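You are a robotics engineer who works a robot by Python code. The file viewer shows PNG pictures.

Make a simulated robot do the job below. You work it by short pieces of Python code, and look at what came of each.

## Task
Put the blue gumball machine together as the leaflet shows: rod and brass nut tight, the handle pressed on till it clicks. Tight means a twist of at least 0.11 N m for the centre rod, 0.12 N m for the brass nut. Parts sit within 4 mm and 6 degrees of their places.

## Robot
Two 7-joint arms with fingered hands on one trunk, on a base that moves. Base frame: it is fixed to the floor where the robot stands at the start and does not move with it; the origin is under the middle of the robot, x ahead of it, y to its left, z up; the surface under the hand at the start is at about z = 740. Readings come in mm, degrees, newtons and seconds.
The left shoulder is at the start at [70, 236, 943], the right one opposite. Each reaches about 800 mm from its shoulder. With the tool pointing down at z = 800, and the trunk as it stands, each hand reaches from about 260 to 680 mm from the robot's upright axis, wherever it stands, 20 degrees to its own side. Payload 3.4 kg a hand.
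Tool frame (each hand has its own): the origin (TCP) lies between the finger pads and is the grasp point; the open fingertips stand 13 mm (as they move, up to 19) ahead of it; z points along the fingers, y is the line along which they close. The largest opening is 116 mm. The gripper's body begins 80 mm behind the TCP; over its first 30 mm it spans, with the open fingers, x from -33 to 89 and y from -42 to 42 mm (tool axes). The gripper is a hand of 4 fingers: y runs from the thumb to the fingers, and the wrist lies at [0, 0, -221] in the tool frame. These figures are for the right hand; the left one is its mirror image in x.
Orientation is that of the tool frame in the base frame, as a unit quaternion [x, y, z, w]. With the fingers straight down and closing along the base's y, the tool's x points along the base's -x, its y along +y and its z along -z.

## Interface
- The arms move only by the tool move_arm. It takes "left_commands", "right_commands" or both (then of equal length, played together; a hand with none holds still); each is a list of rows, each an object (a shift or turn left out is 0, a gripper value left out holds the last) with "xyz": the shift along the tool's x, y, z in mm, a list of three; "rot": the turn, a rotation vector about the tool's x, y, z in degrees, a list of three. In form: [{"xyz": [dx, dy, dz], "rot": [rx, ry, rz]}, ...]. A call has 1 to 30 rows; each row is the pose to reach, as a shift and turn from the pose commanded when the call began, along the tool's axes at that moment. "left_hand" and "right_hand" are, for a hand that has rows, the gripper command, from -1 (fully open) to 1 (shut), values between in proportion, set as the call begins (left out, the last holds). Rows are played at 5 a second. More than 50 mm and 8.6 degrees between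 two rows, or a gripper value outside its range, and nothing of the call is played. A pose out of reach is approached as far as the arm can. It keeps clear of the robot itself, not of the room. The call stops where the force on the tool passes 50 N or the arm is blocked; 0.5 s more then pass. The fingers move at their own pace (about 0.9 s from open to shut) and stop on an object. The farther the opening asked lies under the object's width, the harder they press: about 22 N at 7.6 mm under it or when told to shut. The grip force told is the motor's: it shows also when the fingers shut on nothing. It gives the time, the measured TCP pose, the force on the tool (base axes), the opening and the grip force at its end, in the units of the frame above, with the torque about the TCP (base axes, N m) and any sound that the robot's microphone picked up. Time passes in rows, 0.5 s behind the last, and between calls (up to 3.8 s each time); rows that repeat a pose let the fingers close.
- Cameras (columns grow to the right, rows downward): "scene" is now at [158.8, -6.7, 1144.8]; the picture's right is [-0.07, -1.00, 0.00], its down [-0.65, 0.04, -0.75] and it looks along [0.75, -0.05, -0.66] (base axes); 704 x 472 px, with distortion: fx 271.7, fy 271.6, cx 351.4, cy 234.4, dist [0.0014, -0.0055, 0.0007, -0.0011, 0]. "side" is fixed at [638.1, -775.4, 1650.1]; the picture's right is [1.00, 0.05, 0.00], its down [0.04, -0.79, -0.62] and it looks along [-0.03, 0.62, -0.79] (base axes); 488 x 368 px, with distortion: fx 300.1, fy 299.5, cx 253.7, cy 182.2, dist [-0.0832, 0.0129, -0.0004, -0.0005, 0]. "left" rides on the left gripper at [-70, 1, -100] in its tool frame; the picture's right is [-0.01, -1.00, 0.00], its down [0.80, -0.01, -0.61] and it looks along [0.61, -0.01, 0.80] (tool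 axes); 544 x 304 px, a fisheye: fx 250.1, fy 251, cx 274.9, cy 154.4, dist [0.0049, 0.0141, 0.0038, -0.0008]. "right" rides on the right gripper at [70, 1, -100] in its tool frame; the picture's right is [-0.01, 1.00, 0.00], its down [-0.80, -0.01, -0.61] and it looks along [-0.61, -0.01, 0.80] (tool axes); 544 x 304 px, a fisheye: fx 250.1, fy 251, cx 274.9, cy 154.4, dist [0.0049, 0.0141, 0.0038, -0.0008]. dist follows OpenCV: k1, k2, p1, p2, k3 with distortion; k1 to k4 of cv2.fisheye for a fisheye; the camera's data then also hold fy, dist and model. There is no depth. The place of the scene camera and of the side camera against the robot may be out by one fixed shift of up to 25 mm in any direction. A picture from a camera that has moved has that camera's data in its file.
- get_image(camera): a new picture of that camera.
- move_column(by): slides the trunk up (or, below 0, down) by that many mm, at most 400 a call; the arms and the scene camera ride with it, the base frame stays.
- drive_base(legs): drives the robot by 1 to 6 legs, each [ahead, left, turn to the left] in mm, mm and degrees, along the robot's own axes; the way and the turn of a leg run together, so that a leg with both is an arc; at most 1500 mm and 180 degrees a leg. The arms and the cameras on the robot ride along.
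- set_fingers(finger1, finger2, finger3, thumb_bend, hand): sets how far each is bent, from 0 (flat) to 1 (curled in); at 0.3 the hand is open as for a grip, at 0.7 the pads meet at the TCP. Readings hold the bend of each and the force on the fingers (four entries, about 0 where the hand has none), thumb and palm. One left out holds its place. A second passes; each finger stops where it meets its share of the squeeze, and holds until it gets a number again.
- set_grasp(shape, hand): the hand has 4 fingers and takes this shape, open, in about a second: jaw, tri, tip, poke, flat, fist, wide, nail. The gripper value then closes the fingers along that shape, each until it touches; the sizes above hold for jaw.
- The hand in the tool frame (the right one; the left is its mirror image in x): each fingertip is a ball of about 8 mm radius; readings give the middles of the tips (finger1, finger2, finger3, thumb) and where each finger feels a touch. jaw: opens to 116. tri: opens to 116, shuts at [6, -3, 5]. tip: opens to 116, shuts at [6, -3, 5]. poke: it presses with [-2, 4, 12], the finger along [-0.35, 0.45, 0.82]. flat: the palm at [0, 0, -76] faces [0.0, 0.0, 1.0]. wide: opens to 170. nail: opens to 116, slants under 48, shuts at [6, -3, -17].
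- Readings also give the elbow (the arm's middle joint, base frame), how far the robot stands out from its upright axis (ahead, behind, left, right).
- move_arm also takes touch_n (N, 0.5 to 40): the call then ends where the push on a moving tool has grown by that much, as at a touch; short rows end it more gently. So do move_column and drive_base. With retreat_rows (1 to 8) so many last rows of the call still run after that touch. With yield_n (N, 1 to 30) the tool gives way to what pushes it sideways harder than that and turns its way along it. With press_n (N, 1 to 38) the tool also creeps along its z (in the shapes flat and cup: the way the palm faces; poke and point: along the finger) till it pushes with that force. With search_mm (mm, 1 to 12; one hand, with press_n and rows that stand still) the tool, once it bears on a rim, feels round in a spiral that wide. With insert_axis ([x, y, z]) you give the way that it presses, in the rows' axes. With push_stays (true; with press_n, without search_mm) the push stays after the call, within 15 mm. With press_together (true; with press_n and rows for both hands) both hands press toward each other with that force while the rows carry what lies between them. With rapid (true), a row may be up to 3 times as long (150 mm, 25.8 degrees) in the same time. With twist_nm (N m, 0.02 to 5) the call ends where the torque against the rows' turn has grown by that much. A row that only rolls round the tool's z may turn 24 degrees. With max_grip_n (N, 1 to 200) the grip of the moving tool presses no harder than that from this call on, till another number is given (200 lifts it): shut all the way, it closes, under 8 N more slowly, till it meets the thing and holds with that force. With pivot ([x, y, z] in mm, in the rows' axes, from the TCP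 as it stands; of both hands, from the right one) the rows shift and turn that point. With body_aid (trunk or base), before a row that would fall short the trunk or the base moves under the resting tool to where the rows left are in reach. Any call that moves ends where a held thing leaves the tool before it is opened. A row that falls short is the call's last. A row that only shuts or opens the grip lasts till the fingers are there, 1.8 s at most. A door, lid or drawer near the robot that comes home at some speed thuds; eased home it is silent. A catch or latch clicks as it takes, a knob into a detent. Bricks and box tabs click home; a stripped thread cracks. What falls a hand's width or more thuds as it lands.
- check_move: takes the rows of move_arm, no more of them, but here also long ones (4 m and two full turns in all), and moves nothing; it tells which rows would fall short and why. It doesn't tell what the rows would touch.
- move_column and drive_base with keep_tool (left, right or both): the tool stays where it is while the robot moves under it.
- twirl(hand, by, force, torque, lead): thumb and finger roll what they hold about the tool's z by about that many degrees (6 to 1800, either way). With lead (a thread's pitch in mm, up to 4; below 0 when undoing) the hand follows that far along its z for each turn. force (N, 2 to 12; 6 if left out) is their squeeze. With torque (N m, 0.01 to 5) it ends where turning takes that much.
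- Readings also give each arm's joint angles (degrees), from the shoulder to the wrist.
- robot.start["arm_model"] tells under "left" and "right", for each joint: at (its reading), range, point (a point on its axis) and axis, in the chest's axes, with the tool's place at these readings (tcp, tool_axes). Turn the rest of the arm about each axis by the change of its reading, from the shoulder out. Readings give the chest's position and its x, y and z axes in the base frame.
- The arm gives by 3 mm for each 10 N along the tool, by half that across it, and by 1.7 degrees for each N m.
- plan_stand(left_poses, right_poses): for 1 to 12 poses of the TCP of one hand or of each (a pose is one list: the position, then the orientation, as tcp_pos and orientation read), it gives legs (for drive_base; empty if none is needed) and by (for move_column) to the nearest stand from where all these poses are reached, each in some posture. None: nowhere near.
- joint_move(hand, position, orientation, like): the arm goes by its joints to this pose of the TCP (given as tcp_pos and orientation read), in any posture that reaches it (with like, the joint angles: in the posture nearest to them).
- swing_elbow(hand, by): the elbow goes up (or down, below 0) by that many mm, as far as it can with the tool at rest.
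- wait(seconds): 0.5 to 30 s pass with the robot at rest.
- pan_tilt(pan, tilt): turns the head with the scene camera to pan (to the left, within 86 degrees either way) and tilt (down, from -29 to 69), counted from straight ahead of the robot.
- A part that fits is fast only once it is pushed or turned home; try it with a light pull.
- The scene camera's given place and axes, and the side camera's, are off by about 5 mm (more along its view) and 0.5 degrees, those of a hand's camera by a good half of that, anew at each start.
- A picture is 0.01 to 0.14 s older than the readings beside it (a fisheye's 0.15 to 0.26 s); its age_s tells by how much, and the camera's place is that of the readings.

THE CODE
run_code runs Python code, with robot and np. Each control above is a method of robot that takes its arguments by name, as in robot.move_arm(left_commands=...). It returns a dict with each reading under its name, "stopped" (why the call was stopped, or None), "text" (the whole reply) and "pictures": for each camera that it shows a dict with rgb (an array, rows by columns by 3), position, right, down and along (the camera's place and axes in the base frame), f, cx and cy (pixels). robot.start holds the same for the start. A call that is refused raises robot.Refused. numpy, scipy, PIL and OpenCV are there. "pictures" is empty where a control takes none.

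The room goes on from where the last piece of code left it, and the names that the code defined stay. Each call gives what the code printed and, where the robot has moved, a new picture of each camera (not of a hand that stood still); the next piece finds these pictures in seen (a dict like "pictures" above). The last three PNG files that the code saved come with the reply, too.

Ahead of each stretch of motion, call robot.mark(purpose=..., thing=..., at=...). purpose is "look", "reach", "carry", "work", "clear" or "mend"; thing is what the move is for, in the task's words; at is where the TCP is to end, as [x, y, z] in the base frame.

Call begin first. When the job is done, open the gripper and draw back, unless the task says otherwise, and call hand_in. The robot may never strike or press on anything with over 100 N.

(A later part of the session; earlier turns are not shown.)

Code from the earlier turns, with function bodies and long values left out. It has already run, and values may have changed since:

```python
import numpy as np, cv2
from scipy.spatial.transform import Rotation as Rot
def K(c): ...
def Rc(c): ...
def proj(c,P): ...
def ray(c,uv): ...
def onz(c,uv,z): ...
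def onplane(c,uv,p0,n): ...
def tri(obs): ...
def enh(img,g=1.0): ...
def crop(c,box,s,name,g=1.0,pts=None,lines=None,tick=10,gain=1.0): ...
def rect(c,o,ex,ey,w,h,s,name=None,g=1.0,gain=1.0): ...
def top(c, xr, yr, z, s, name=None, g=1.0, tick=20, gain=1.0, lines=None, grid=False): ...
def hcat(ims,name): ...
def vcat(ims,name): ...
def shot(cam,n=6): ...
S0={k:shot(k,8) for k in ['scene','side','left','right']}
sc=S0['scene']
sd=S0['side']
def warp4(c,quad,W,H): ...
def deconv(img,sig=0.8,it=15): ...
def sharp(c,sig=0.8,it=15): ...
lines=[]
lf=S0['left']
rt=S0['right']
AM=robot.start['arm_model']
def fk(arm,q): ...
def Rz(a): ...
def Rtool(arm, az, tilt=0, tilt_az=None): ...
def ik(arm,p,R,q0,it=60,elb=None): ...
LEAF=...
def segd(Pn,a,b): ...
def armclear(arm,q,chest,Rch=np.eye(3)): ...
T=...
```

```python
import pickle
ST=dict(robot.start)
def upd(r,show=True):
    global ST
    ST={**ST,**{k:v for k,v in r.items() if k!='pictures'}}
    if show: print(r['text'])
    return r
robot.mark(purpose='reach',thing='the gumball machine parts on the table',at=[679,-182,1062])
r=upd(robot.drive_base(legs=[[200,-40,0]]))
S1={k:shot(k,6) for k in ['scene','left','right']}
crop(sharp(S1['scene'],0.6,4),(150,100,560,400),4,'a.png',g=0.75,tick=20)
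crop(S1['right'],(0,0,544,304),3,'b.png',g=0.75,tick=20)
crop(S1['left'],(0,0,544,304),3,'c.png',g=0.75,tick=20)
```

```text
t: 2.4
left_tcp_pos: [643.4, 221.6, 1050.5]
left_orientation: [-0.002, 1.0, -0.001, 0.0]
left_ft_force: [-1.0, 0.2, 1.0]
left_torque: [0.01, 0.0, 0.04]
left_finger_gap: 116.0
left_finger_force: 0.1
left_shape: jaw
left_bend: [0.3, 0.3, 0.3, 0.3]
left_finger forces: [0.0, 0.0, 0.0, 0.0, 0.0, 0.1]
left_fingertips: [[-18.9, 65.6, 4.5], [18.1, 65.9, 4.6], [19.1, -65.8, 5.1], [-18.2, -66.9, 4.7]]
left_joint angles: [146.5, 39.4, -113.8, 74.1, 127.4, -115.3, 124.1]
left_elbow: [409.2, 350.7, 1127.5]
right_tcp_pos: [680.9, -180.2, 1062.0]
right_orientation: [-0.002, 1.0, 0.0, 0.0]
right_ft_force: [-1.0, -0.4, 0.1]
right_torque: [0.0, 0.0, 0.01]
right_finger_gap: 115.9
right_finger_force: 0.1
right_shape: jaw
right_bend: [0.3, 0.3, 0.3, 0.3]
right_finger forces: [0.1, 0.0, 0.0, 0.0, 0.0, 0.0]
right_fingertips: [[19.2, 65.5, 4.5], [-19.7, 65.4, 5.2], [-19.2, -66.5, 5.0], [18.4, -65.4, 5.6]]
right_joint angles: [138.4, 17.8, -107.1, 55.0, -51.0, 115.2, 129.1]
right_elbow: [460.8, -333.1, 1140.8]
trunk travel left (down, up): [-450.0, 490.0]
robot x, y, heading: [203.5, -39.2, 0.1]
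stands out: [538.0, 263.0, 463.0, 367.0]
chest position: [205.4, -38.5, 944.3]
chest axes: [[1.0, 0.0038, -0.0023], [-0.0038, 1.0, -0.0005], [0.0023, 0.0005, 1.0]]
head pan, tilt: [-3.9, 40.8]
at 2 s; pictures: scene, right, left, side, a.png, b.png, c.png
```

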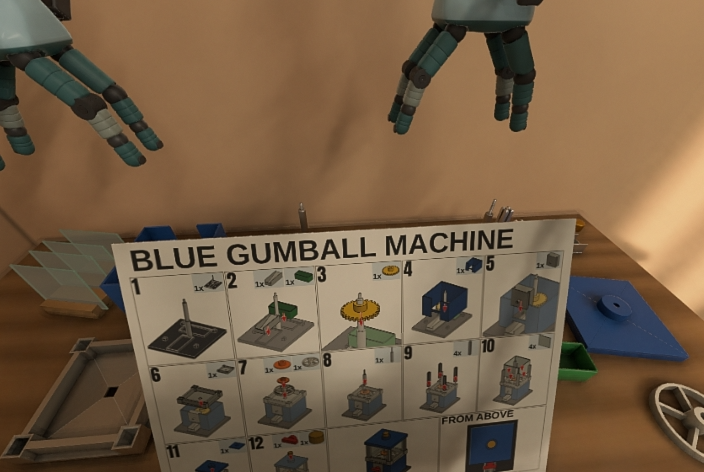

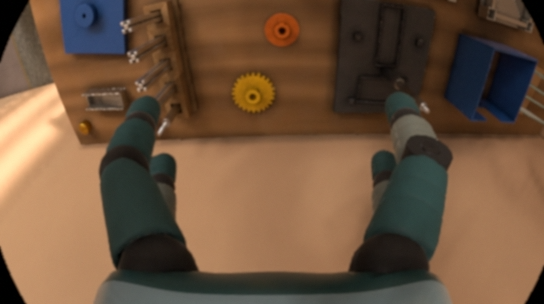

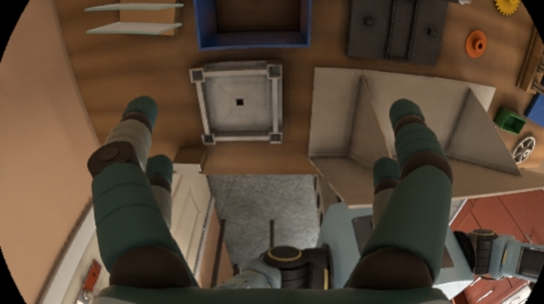

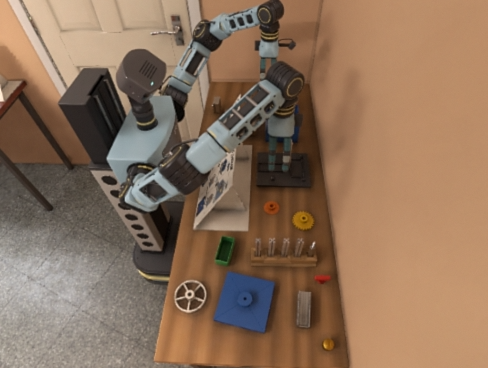

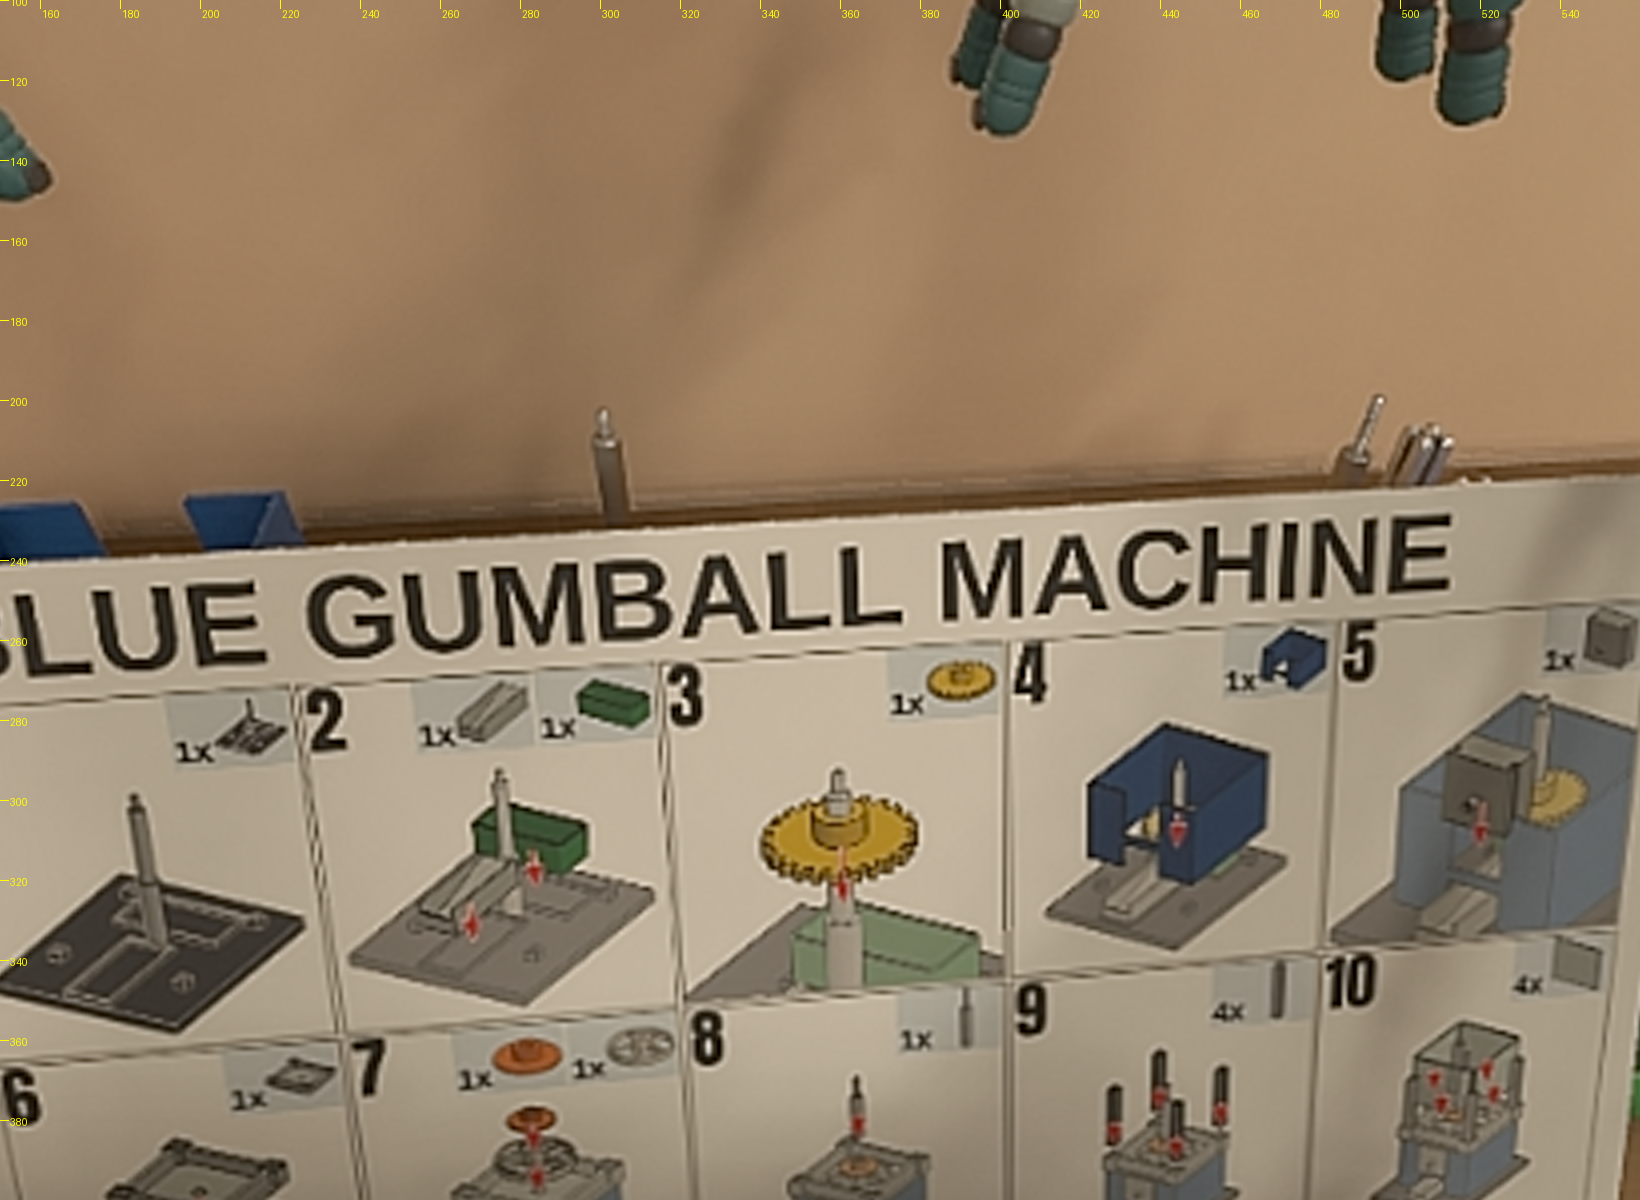

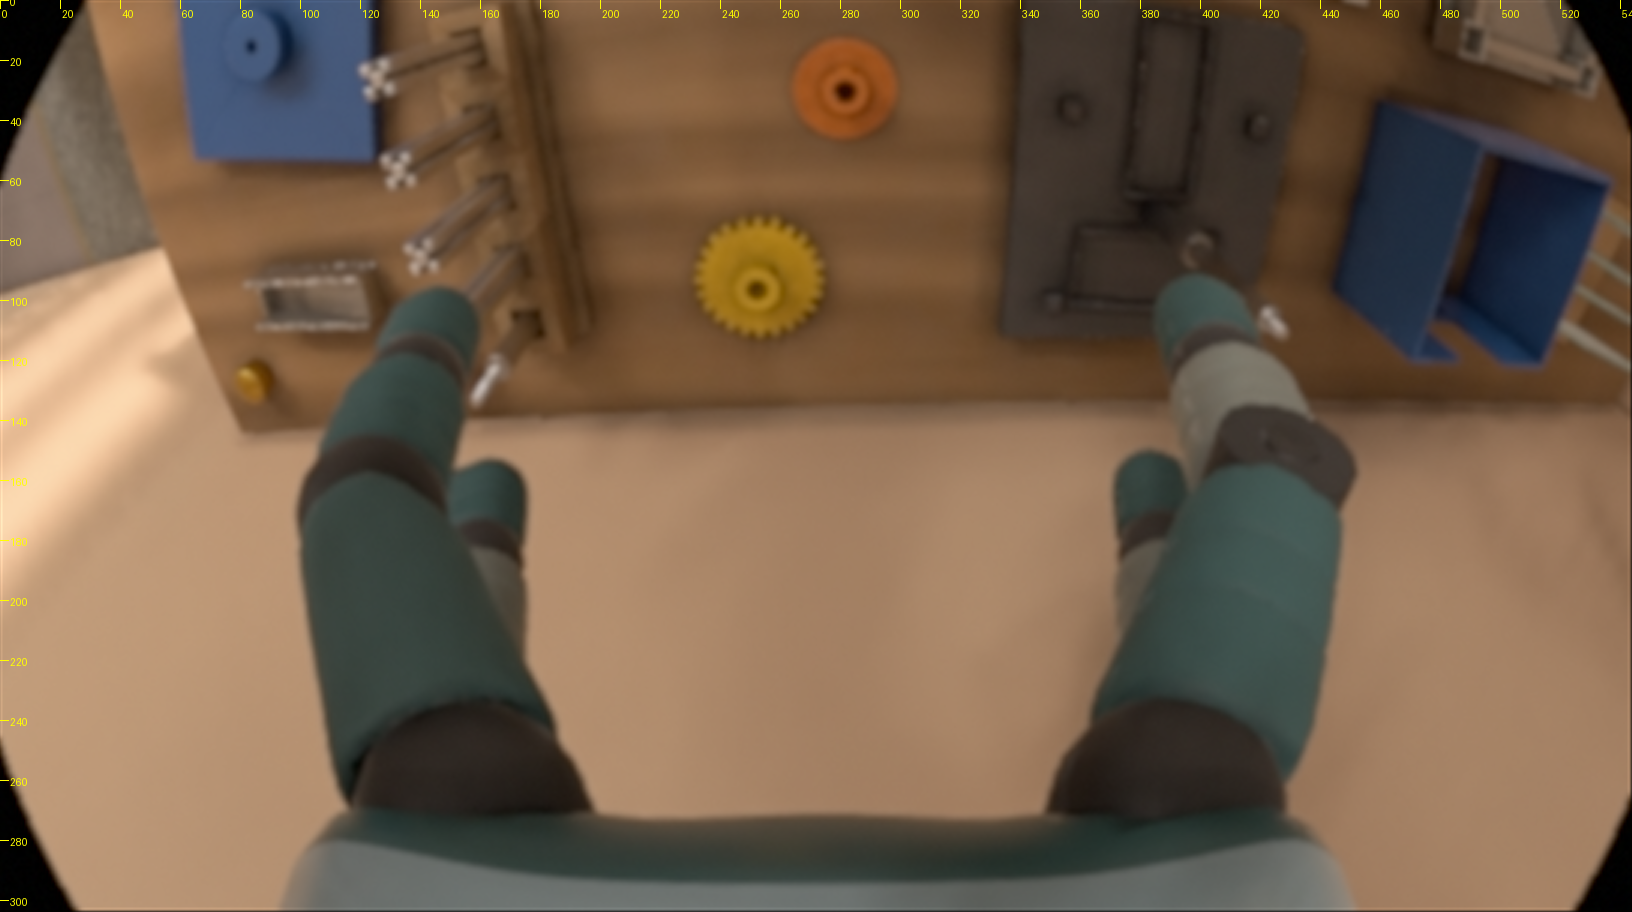

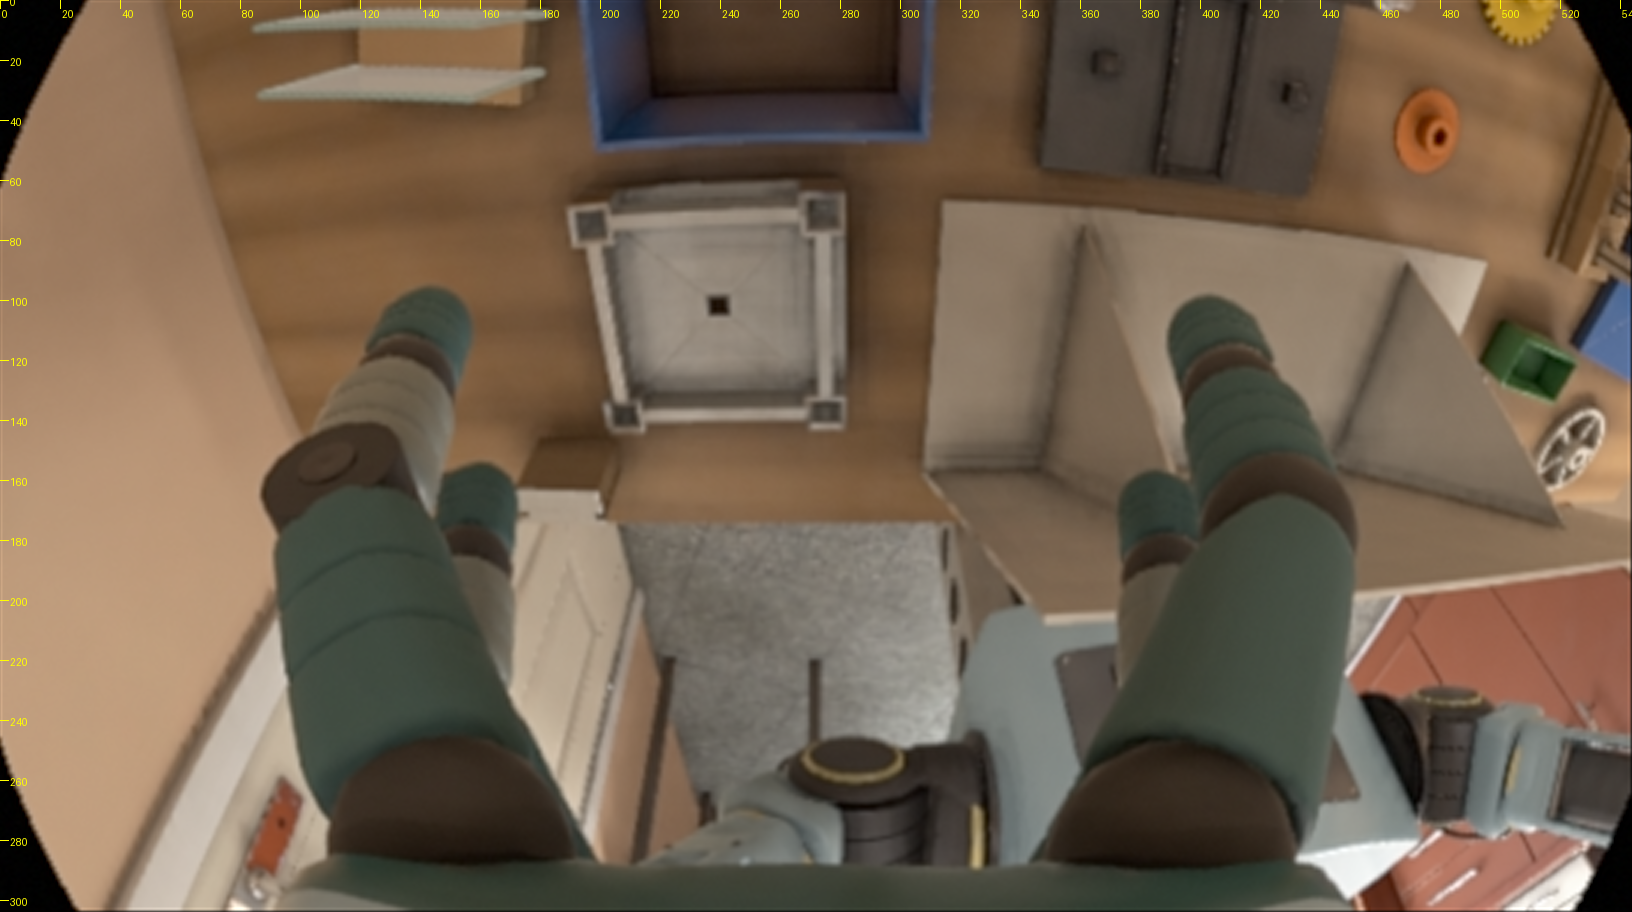

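```python
c=sharp(S1['scene'],0.6,5)
hcat([crop(c,(232,265,318,355),9,None,g=0.8,gain=1.2),crop(c,(485,265,562,345),10,None,g=0.8,gain=1.2)],'a.png')
vcat([crop(c,(160,350,340,440),8,None,g=0.8,gain=1.3),crop(c,(245,425,540,472),5,None,g=0.8,gain=1.3)],'b.png')
c0=sharp(sc,0.6,5)
crop(c0,(300,272,490,332),9,'c.png',g=0.8,gain=1.3)
pickle.dump((S0,S1),open('s01.pk','wb'))
```

```text
at 2 s; pictures: a.png, b.png, c.png
```

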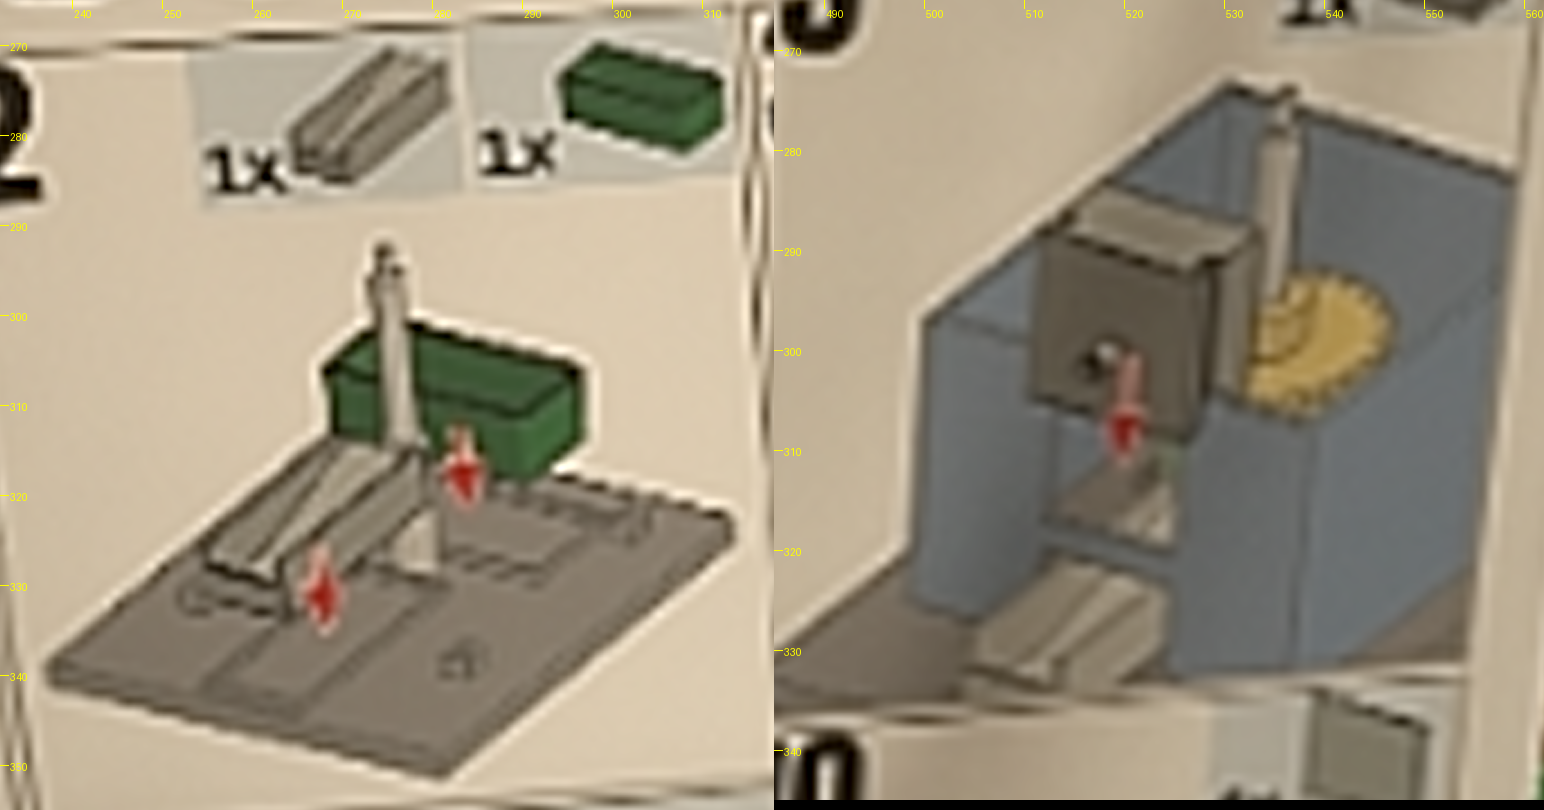

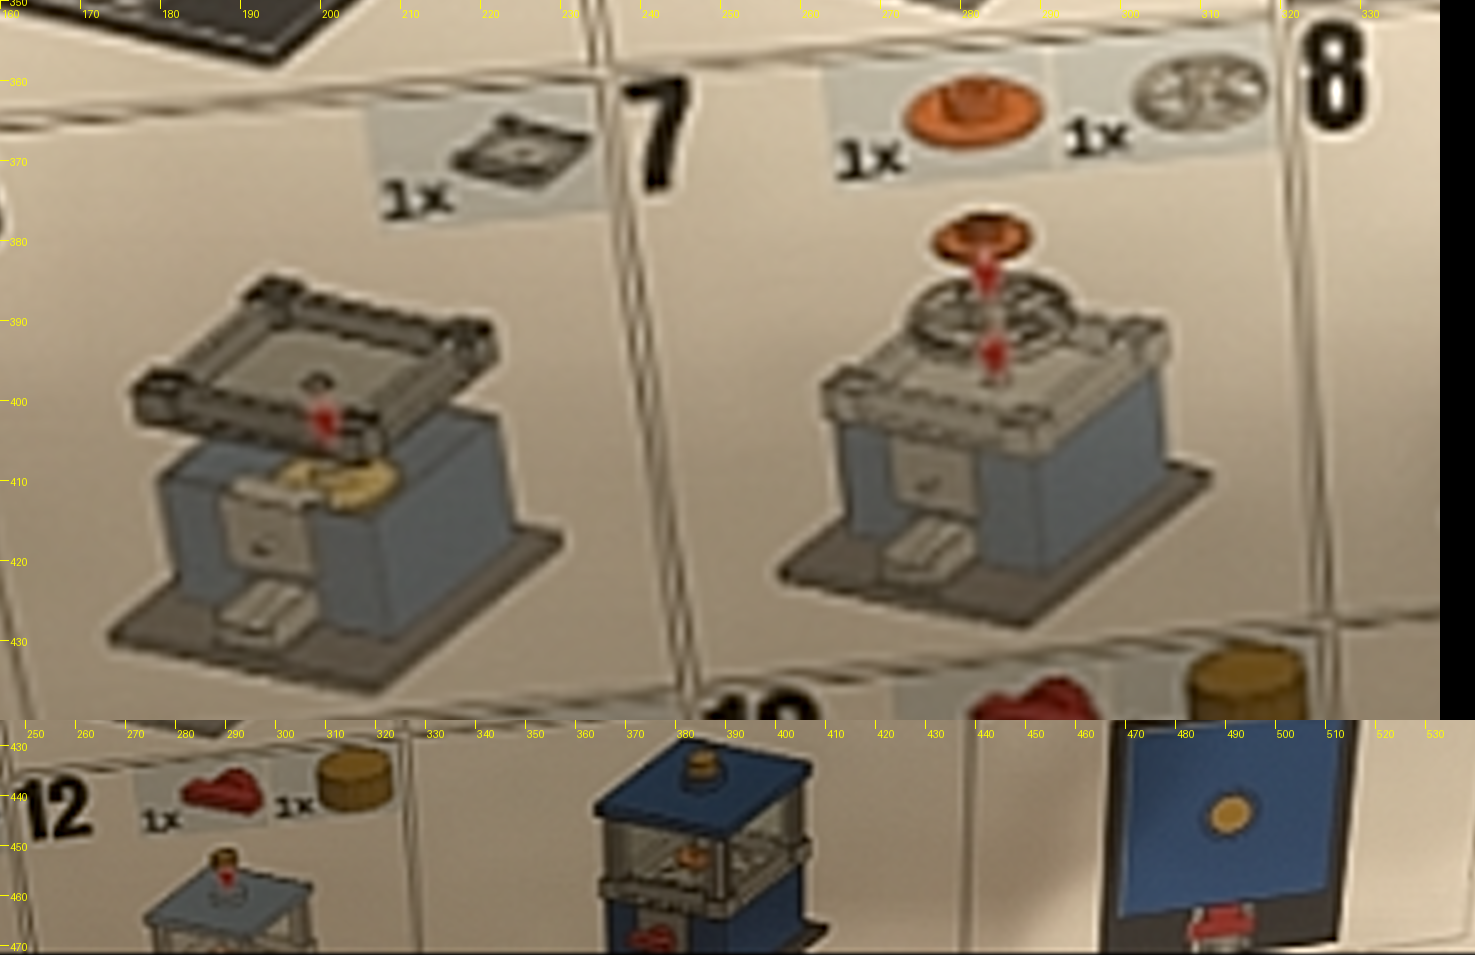

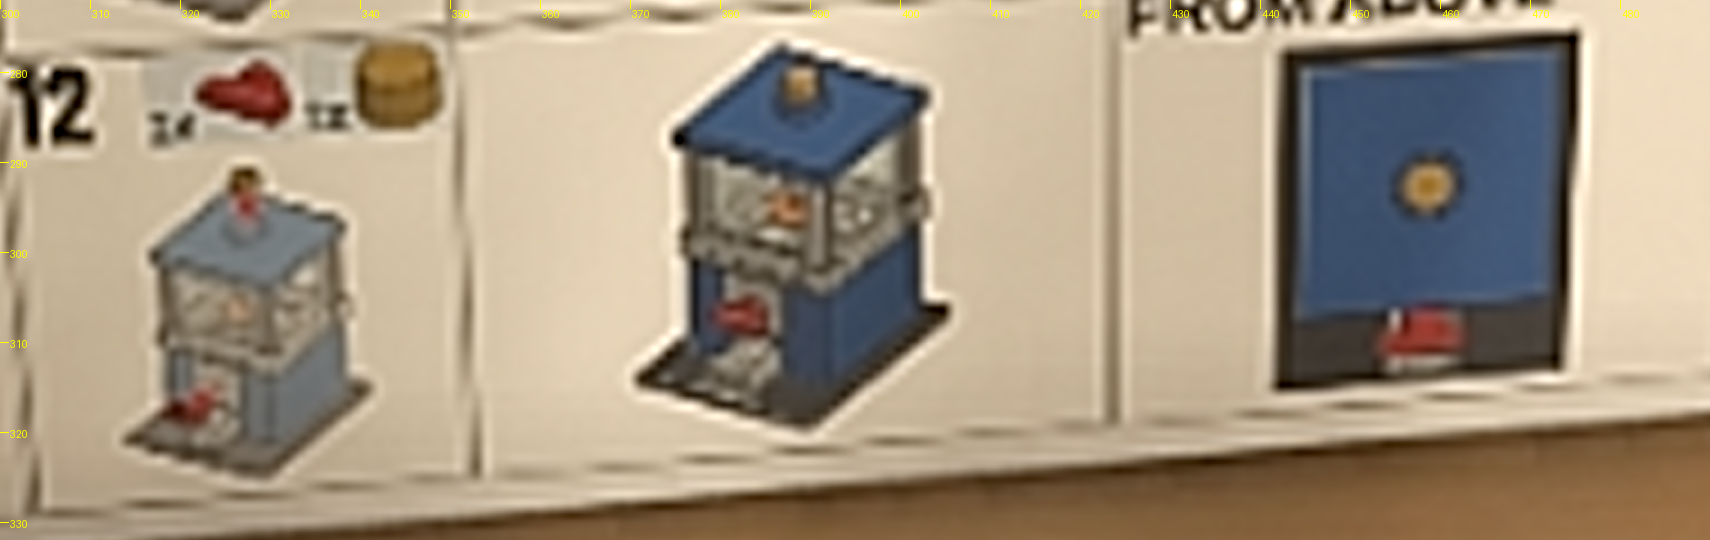

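```python
def brief(r,arms=('left','right')):
    upd(r,False)
    print('t',r['t'],'stopped',r['stopped'],'chest',r['chest position'])
    for a in arms:
        print(a,'tcp',r[a+'_tcp_pos'],'q',r[a+'_orientation'],'F',r[a+'_ft_force'],'T',r[a+'_torque'],'gap',r[a+'_finger_gap'],'grip',r[a+'_finger_force'])
        print('   ff',r[a+'_finger forces'],'tips',r[a+'_fingertips'],'\n   j',r[a+'_joint angles'],'elbow',r[a+'_elbow'])
    known=('t:','left_','right_','trunk travel','robot x','stands out','chest ','head pan')
    for l in r['text'].split('\n'):
        if not l.startswith(known): print('  >',l)
        elif l.split(':')[0] not in robot.start: print('  >>',l)
    return r
robot.mark(purpose='reach',thing='the gumball machine parts behind the leaflet',at=[761,-180,1062])
r=brief(robot.move_column(by=220,keep_tool='both'))
r=brief(robot.drive_base(legs=[[80,0,0]]))
S2={k:shot(k,6) for k in ['scene','left','right']}
```

```text
t 6.0 stopped None chest [205.9, -39.4, 1162.9]
left tcp [643.5, 221.2, 1048.9] q [-0.002, 1.0, -0.001, 0.0] F [0.2, -0.3, -0.2] T [0.0, -0.01, 0.0] gap 116.0 grip 0.1
   ff [0.0, 0.0, 0.1, 0.0, 0.1, 0.0] tips [[-18.9, 65.6, 4.5], [18.1, 65.9, 4.6], [19.1, -65.8, 5.1], [-18.2, -66.9, 4.7]] 
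   j [134.8, 56.4, -123.9, 108.1, 113.5, -88.0, 134.1] elbow [402.6, 410.6, 1272.7]
right tcp [682.7, -180.6, 1060.8] q [-0.002, 1.0, 0.0, 0.0] F [0.0, -0.6, -0.1] T [0.01, 0.0, 0.02] gap 115.9 grip 0.0
   ff [0.0, 0.1, 0.0, 0.1, 0.0, 0.0] tips [[19.2, 65.5, 4.5], [-19.7, 65.4, 5.2], [-19.2, -66.5, 5.0], [18.4, -65.4, 5.6]] 
   j [126.6, 34.0, -115.6, 94.5, -60.7, 85.1, 142.4] elbow [476.6, -406.7, 1298.1]
t 7.8 stopped None chest [284.7, -38.9, 1161.7]
left tcp [722.5, 221.1, 1049.9] q [-0.002, 1.0, -0.001, 0.0] F [0.5, -0.2, -0.8] T [0.0, 0.01, -0.01] gap 116.0 grip 0.0
   ff [0.1, 0.0, 0.0, 0.0, 0.0, 0.0] tips [[-18.9, 65.6, 4.5], [18.1, 65.9, 4.6], [19.1, -65.8, 5.1], [-18.2, -66.9, 4.7]] 
   j [134.8, 56.4, -123.8, 107.9, 113.6, -88.1, 134.0] elbow [481.9, 410.3, 1272.2]
right tcp [762.0, -178.9, 1061.6] q [-0.002, 1.0, 0.0, 0.001] F [0.3, 0.1, 0.5] T [-0.01, 0.0, 0.02] gap 115.9 grip 0.0
   ff [0.0, 0.0, 0.1, 0.1, 0.0, 0.0] tips [[19.2, 65.5, 4.5], [-19.7, 65.4, 5.2], [-19.2, -66.5, 5.0], [18.4, -65.4, 5.6]] 
   j [126.7, 34.0, -115.6, 94.5, -60.6, 85.2, 142.4] elbow [553.9, -406.4, 1296.8]
at 8 s; pictures: scene, right, left, side
```

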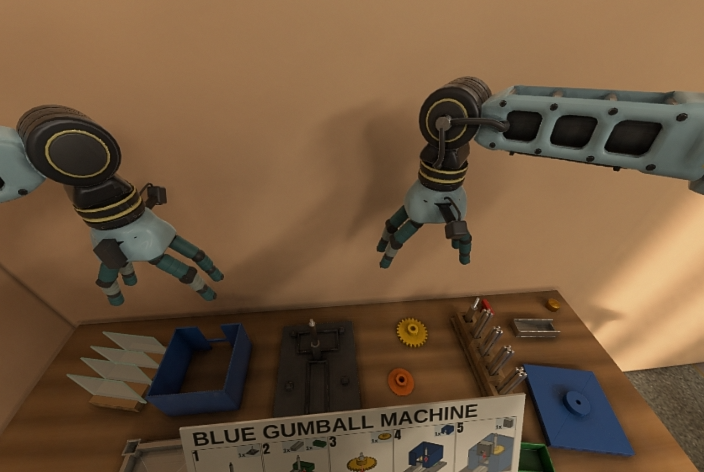

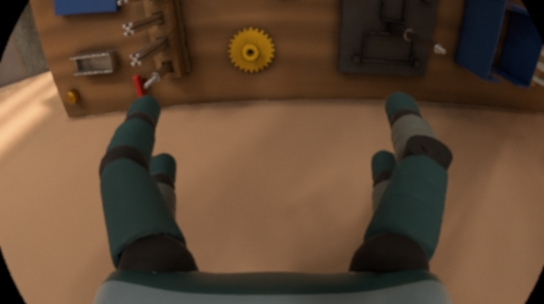

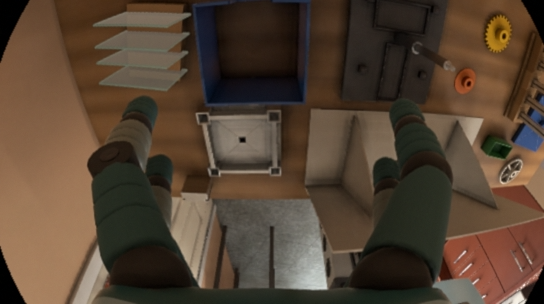

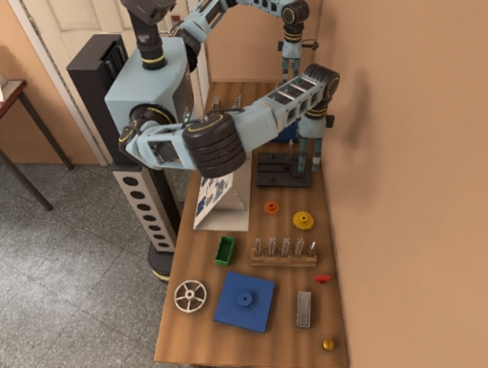

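```python
robot.mark(purpose='look',thing='the parts on the table',at=[762,-179,1062])
r=robot.pan_tilt(pan=0,tilt=66); upd(r,False)
S3={k:shot(k,8) for k in ['scene']}
c=sharp(S3['scene'],0.6,4)
crop(c,(70,120,380,380),5,'a.png',g=0.7)
crop(c,(370,120,680,380),5,'b.png',g=0.7)
crop(sharp(S2['left'],0.8,6),(80,0,544,210),3.6,'c.png',g=0.7,tick=20)
```

```text
at 9 s; pictures: scene, side, a.png, b.png, c.png
```

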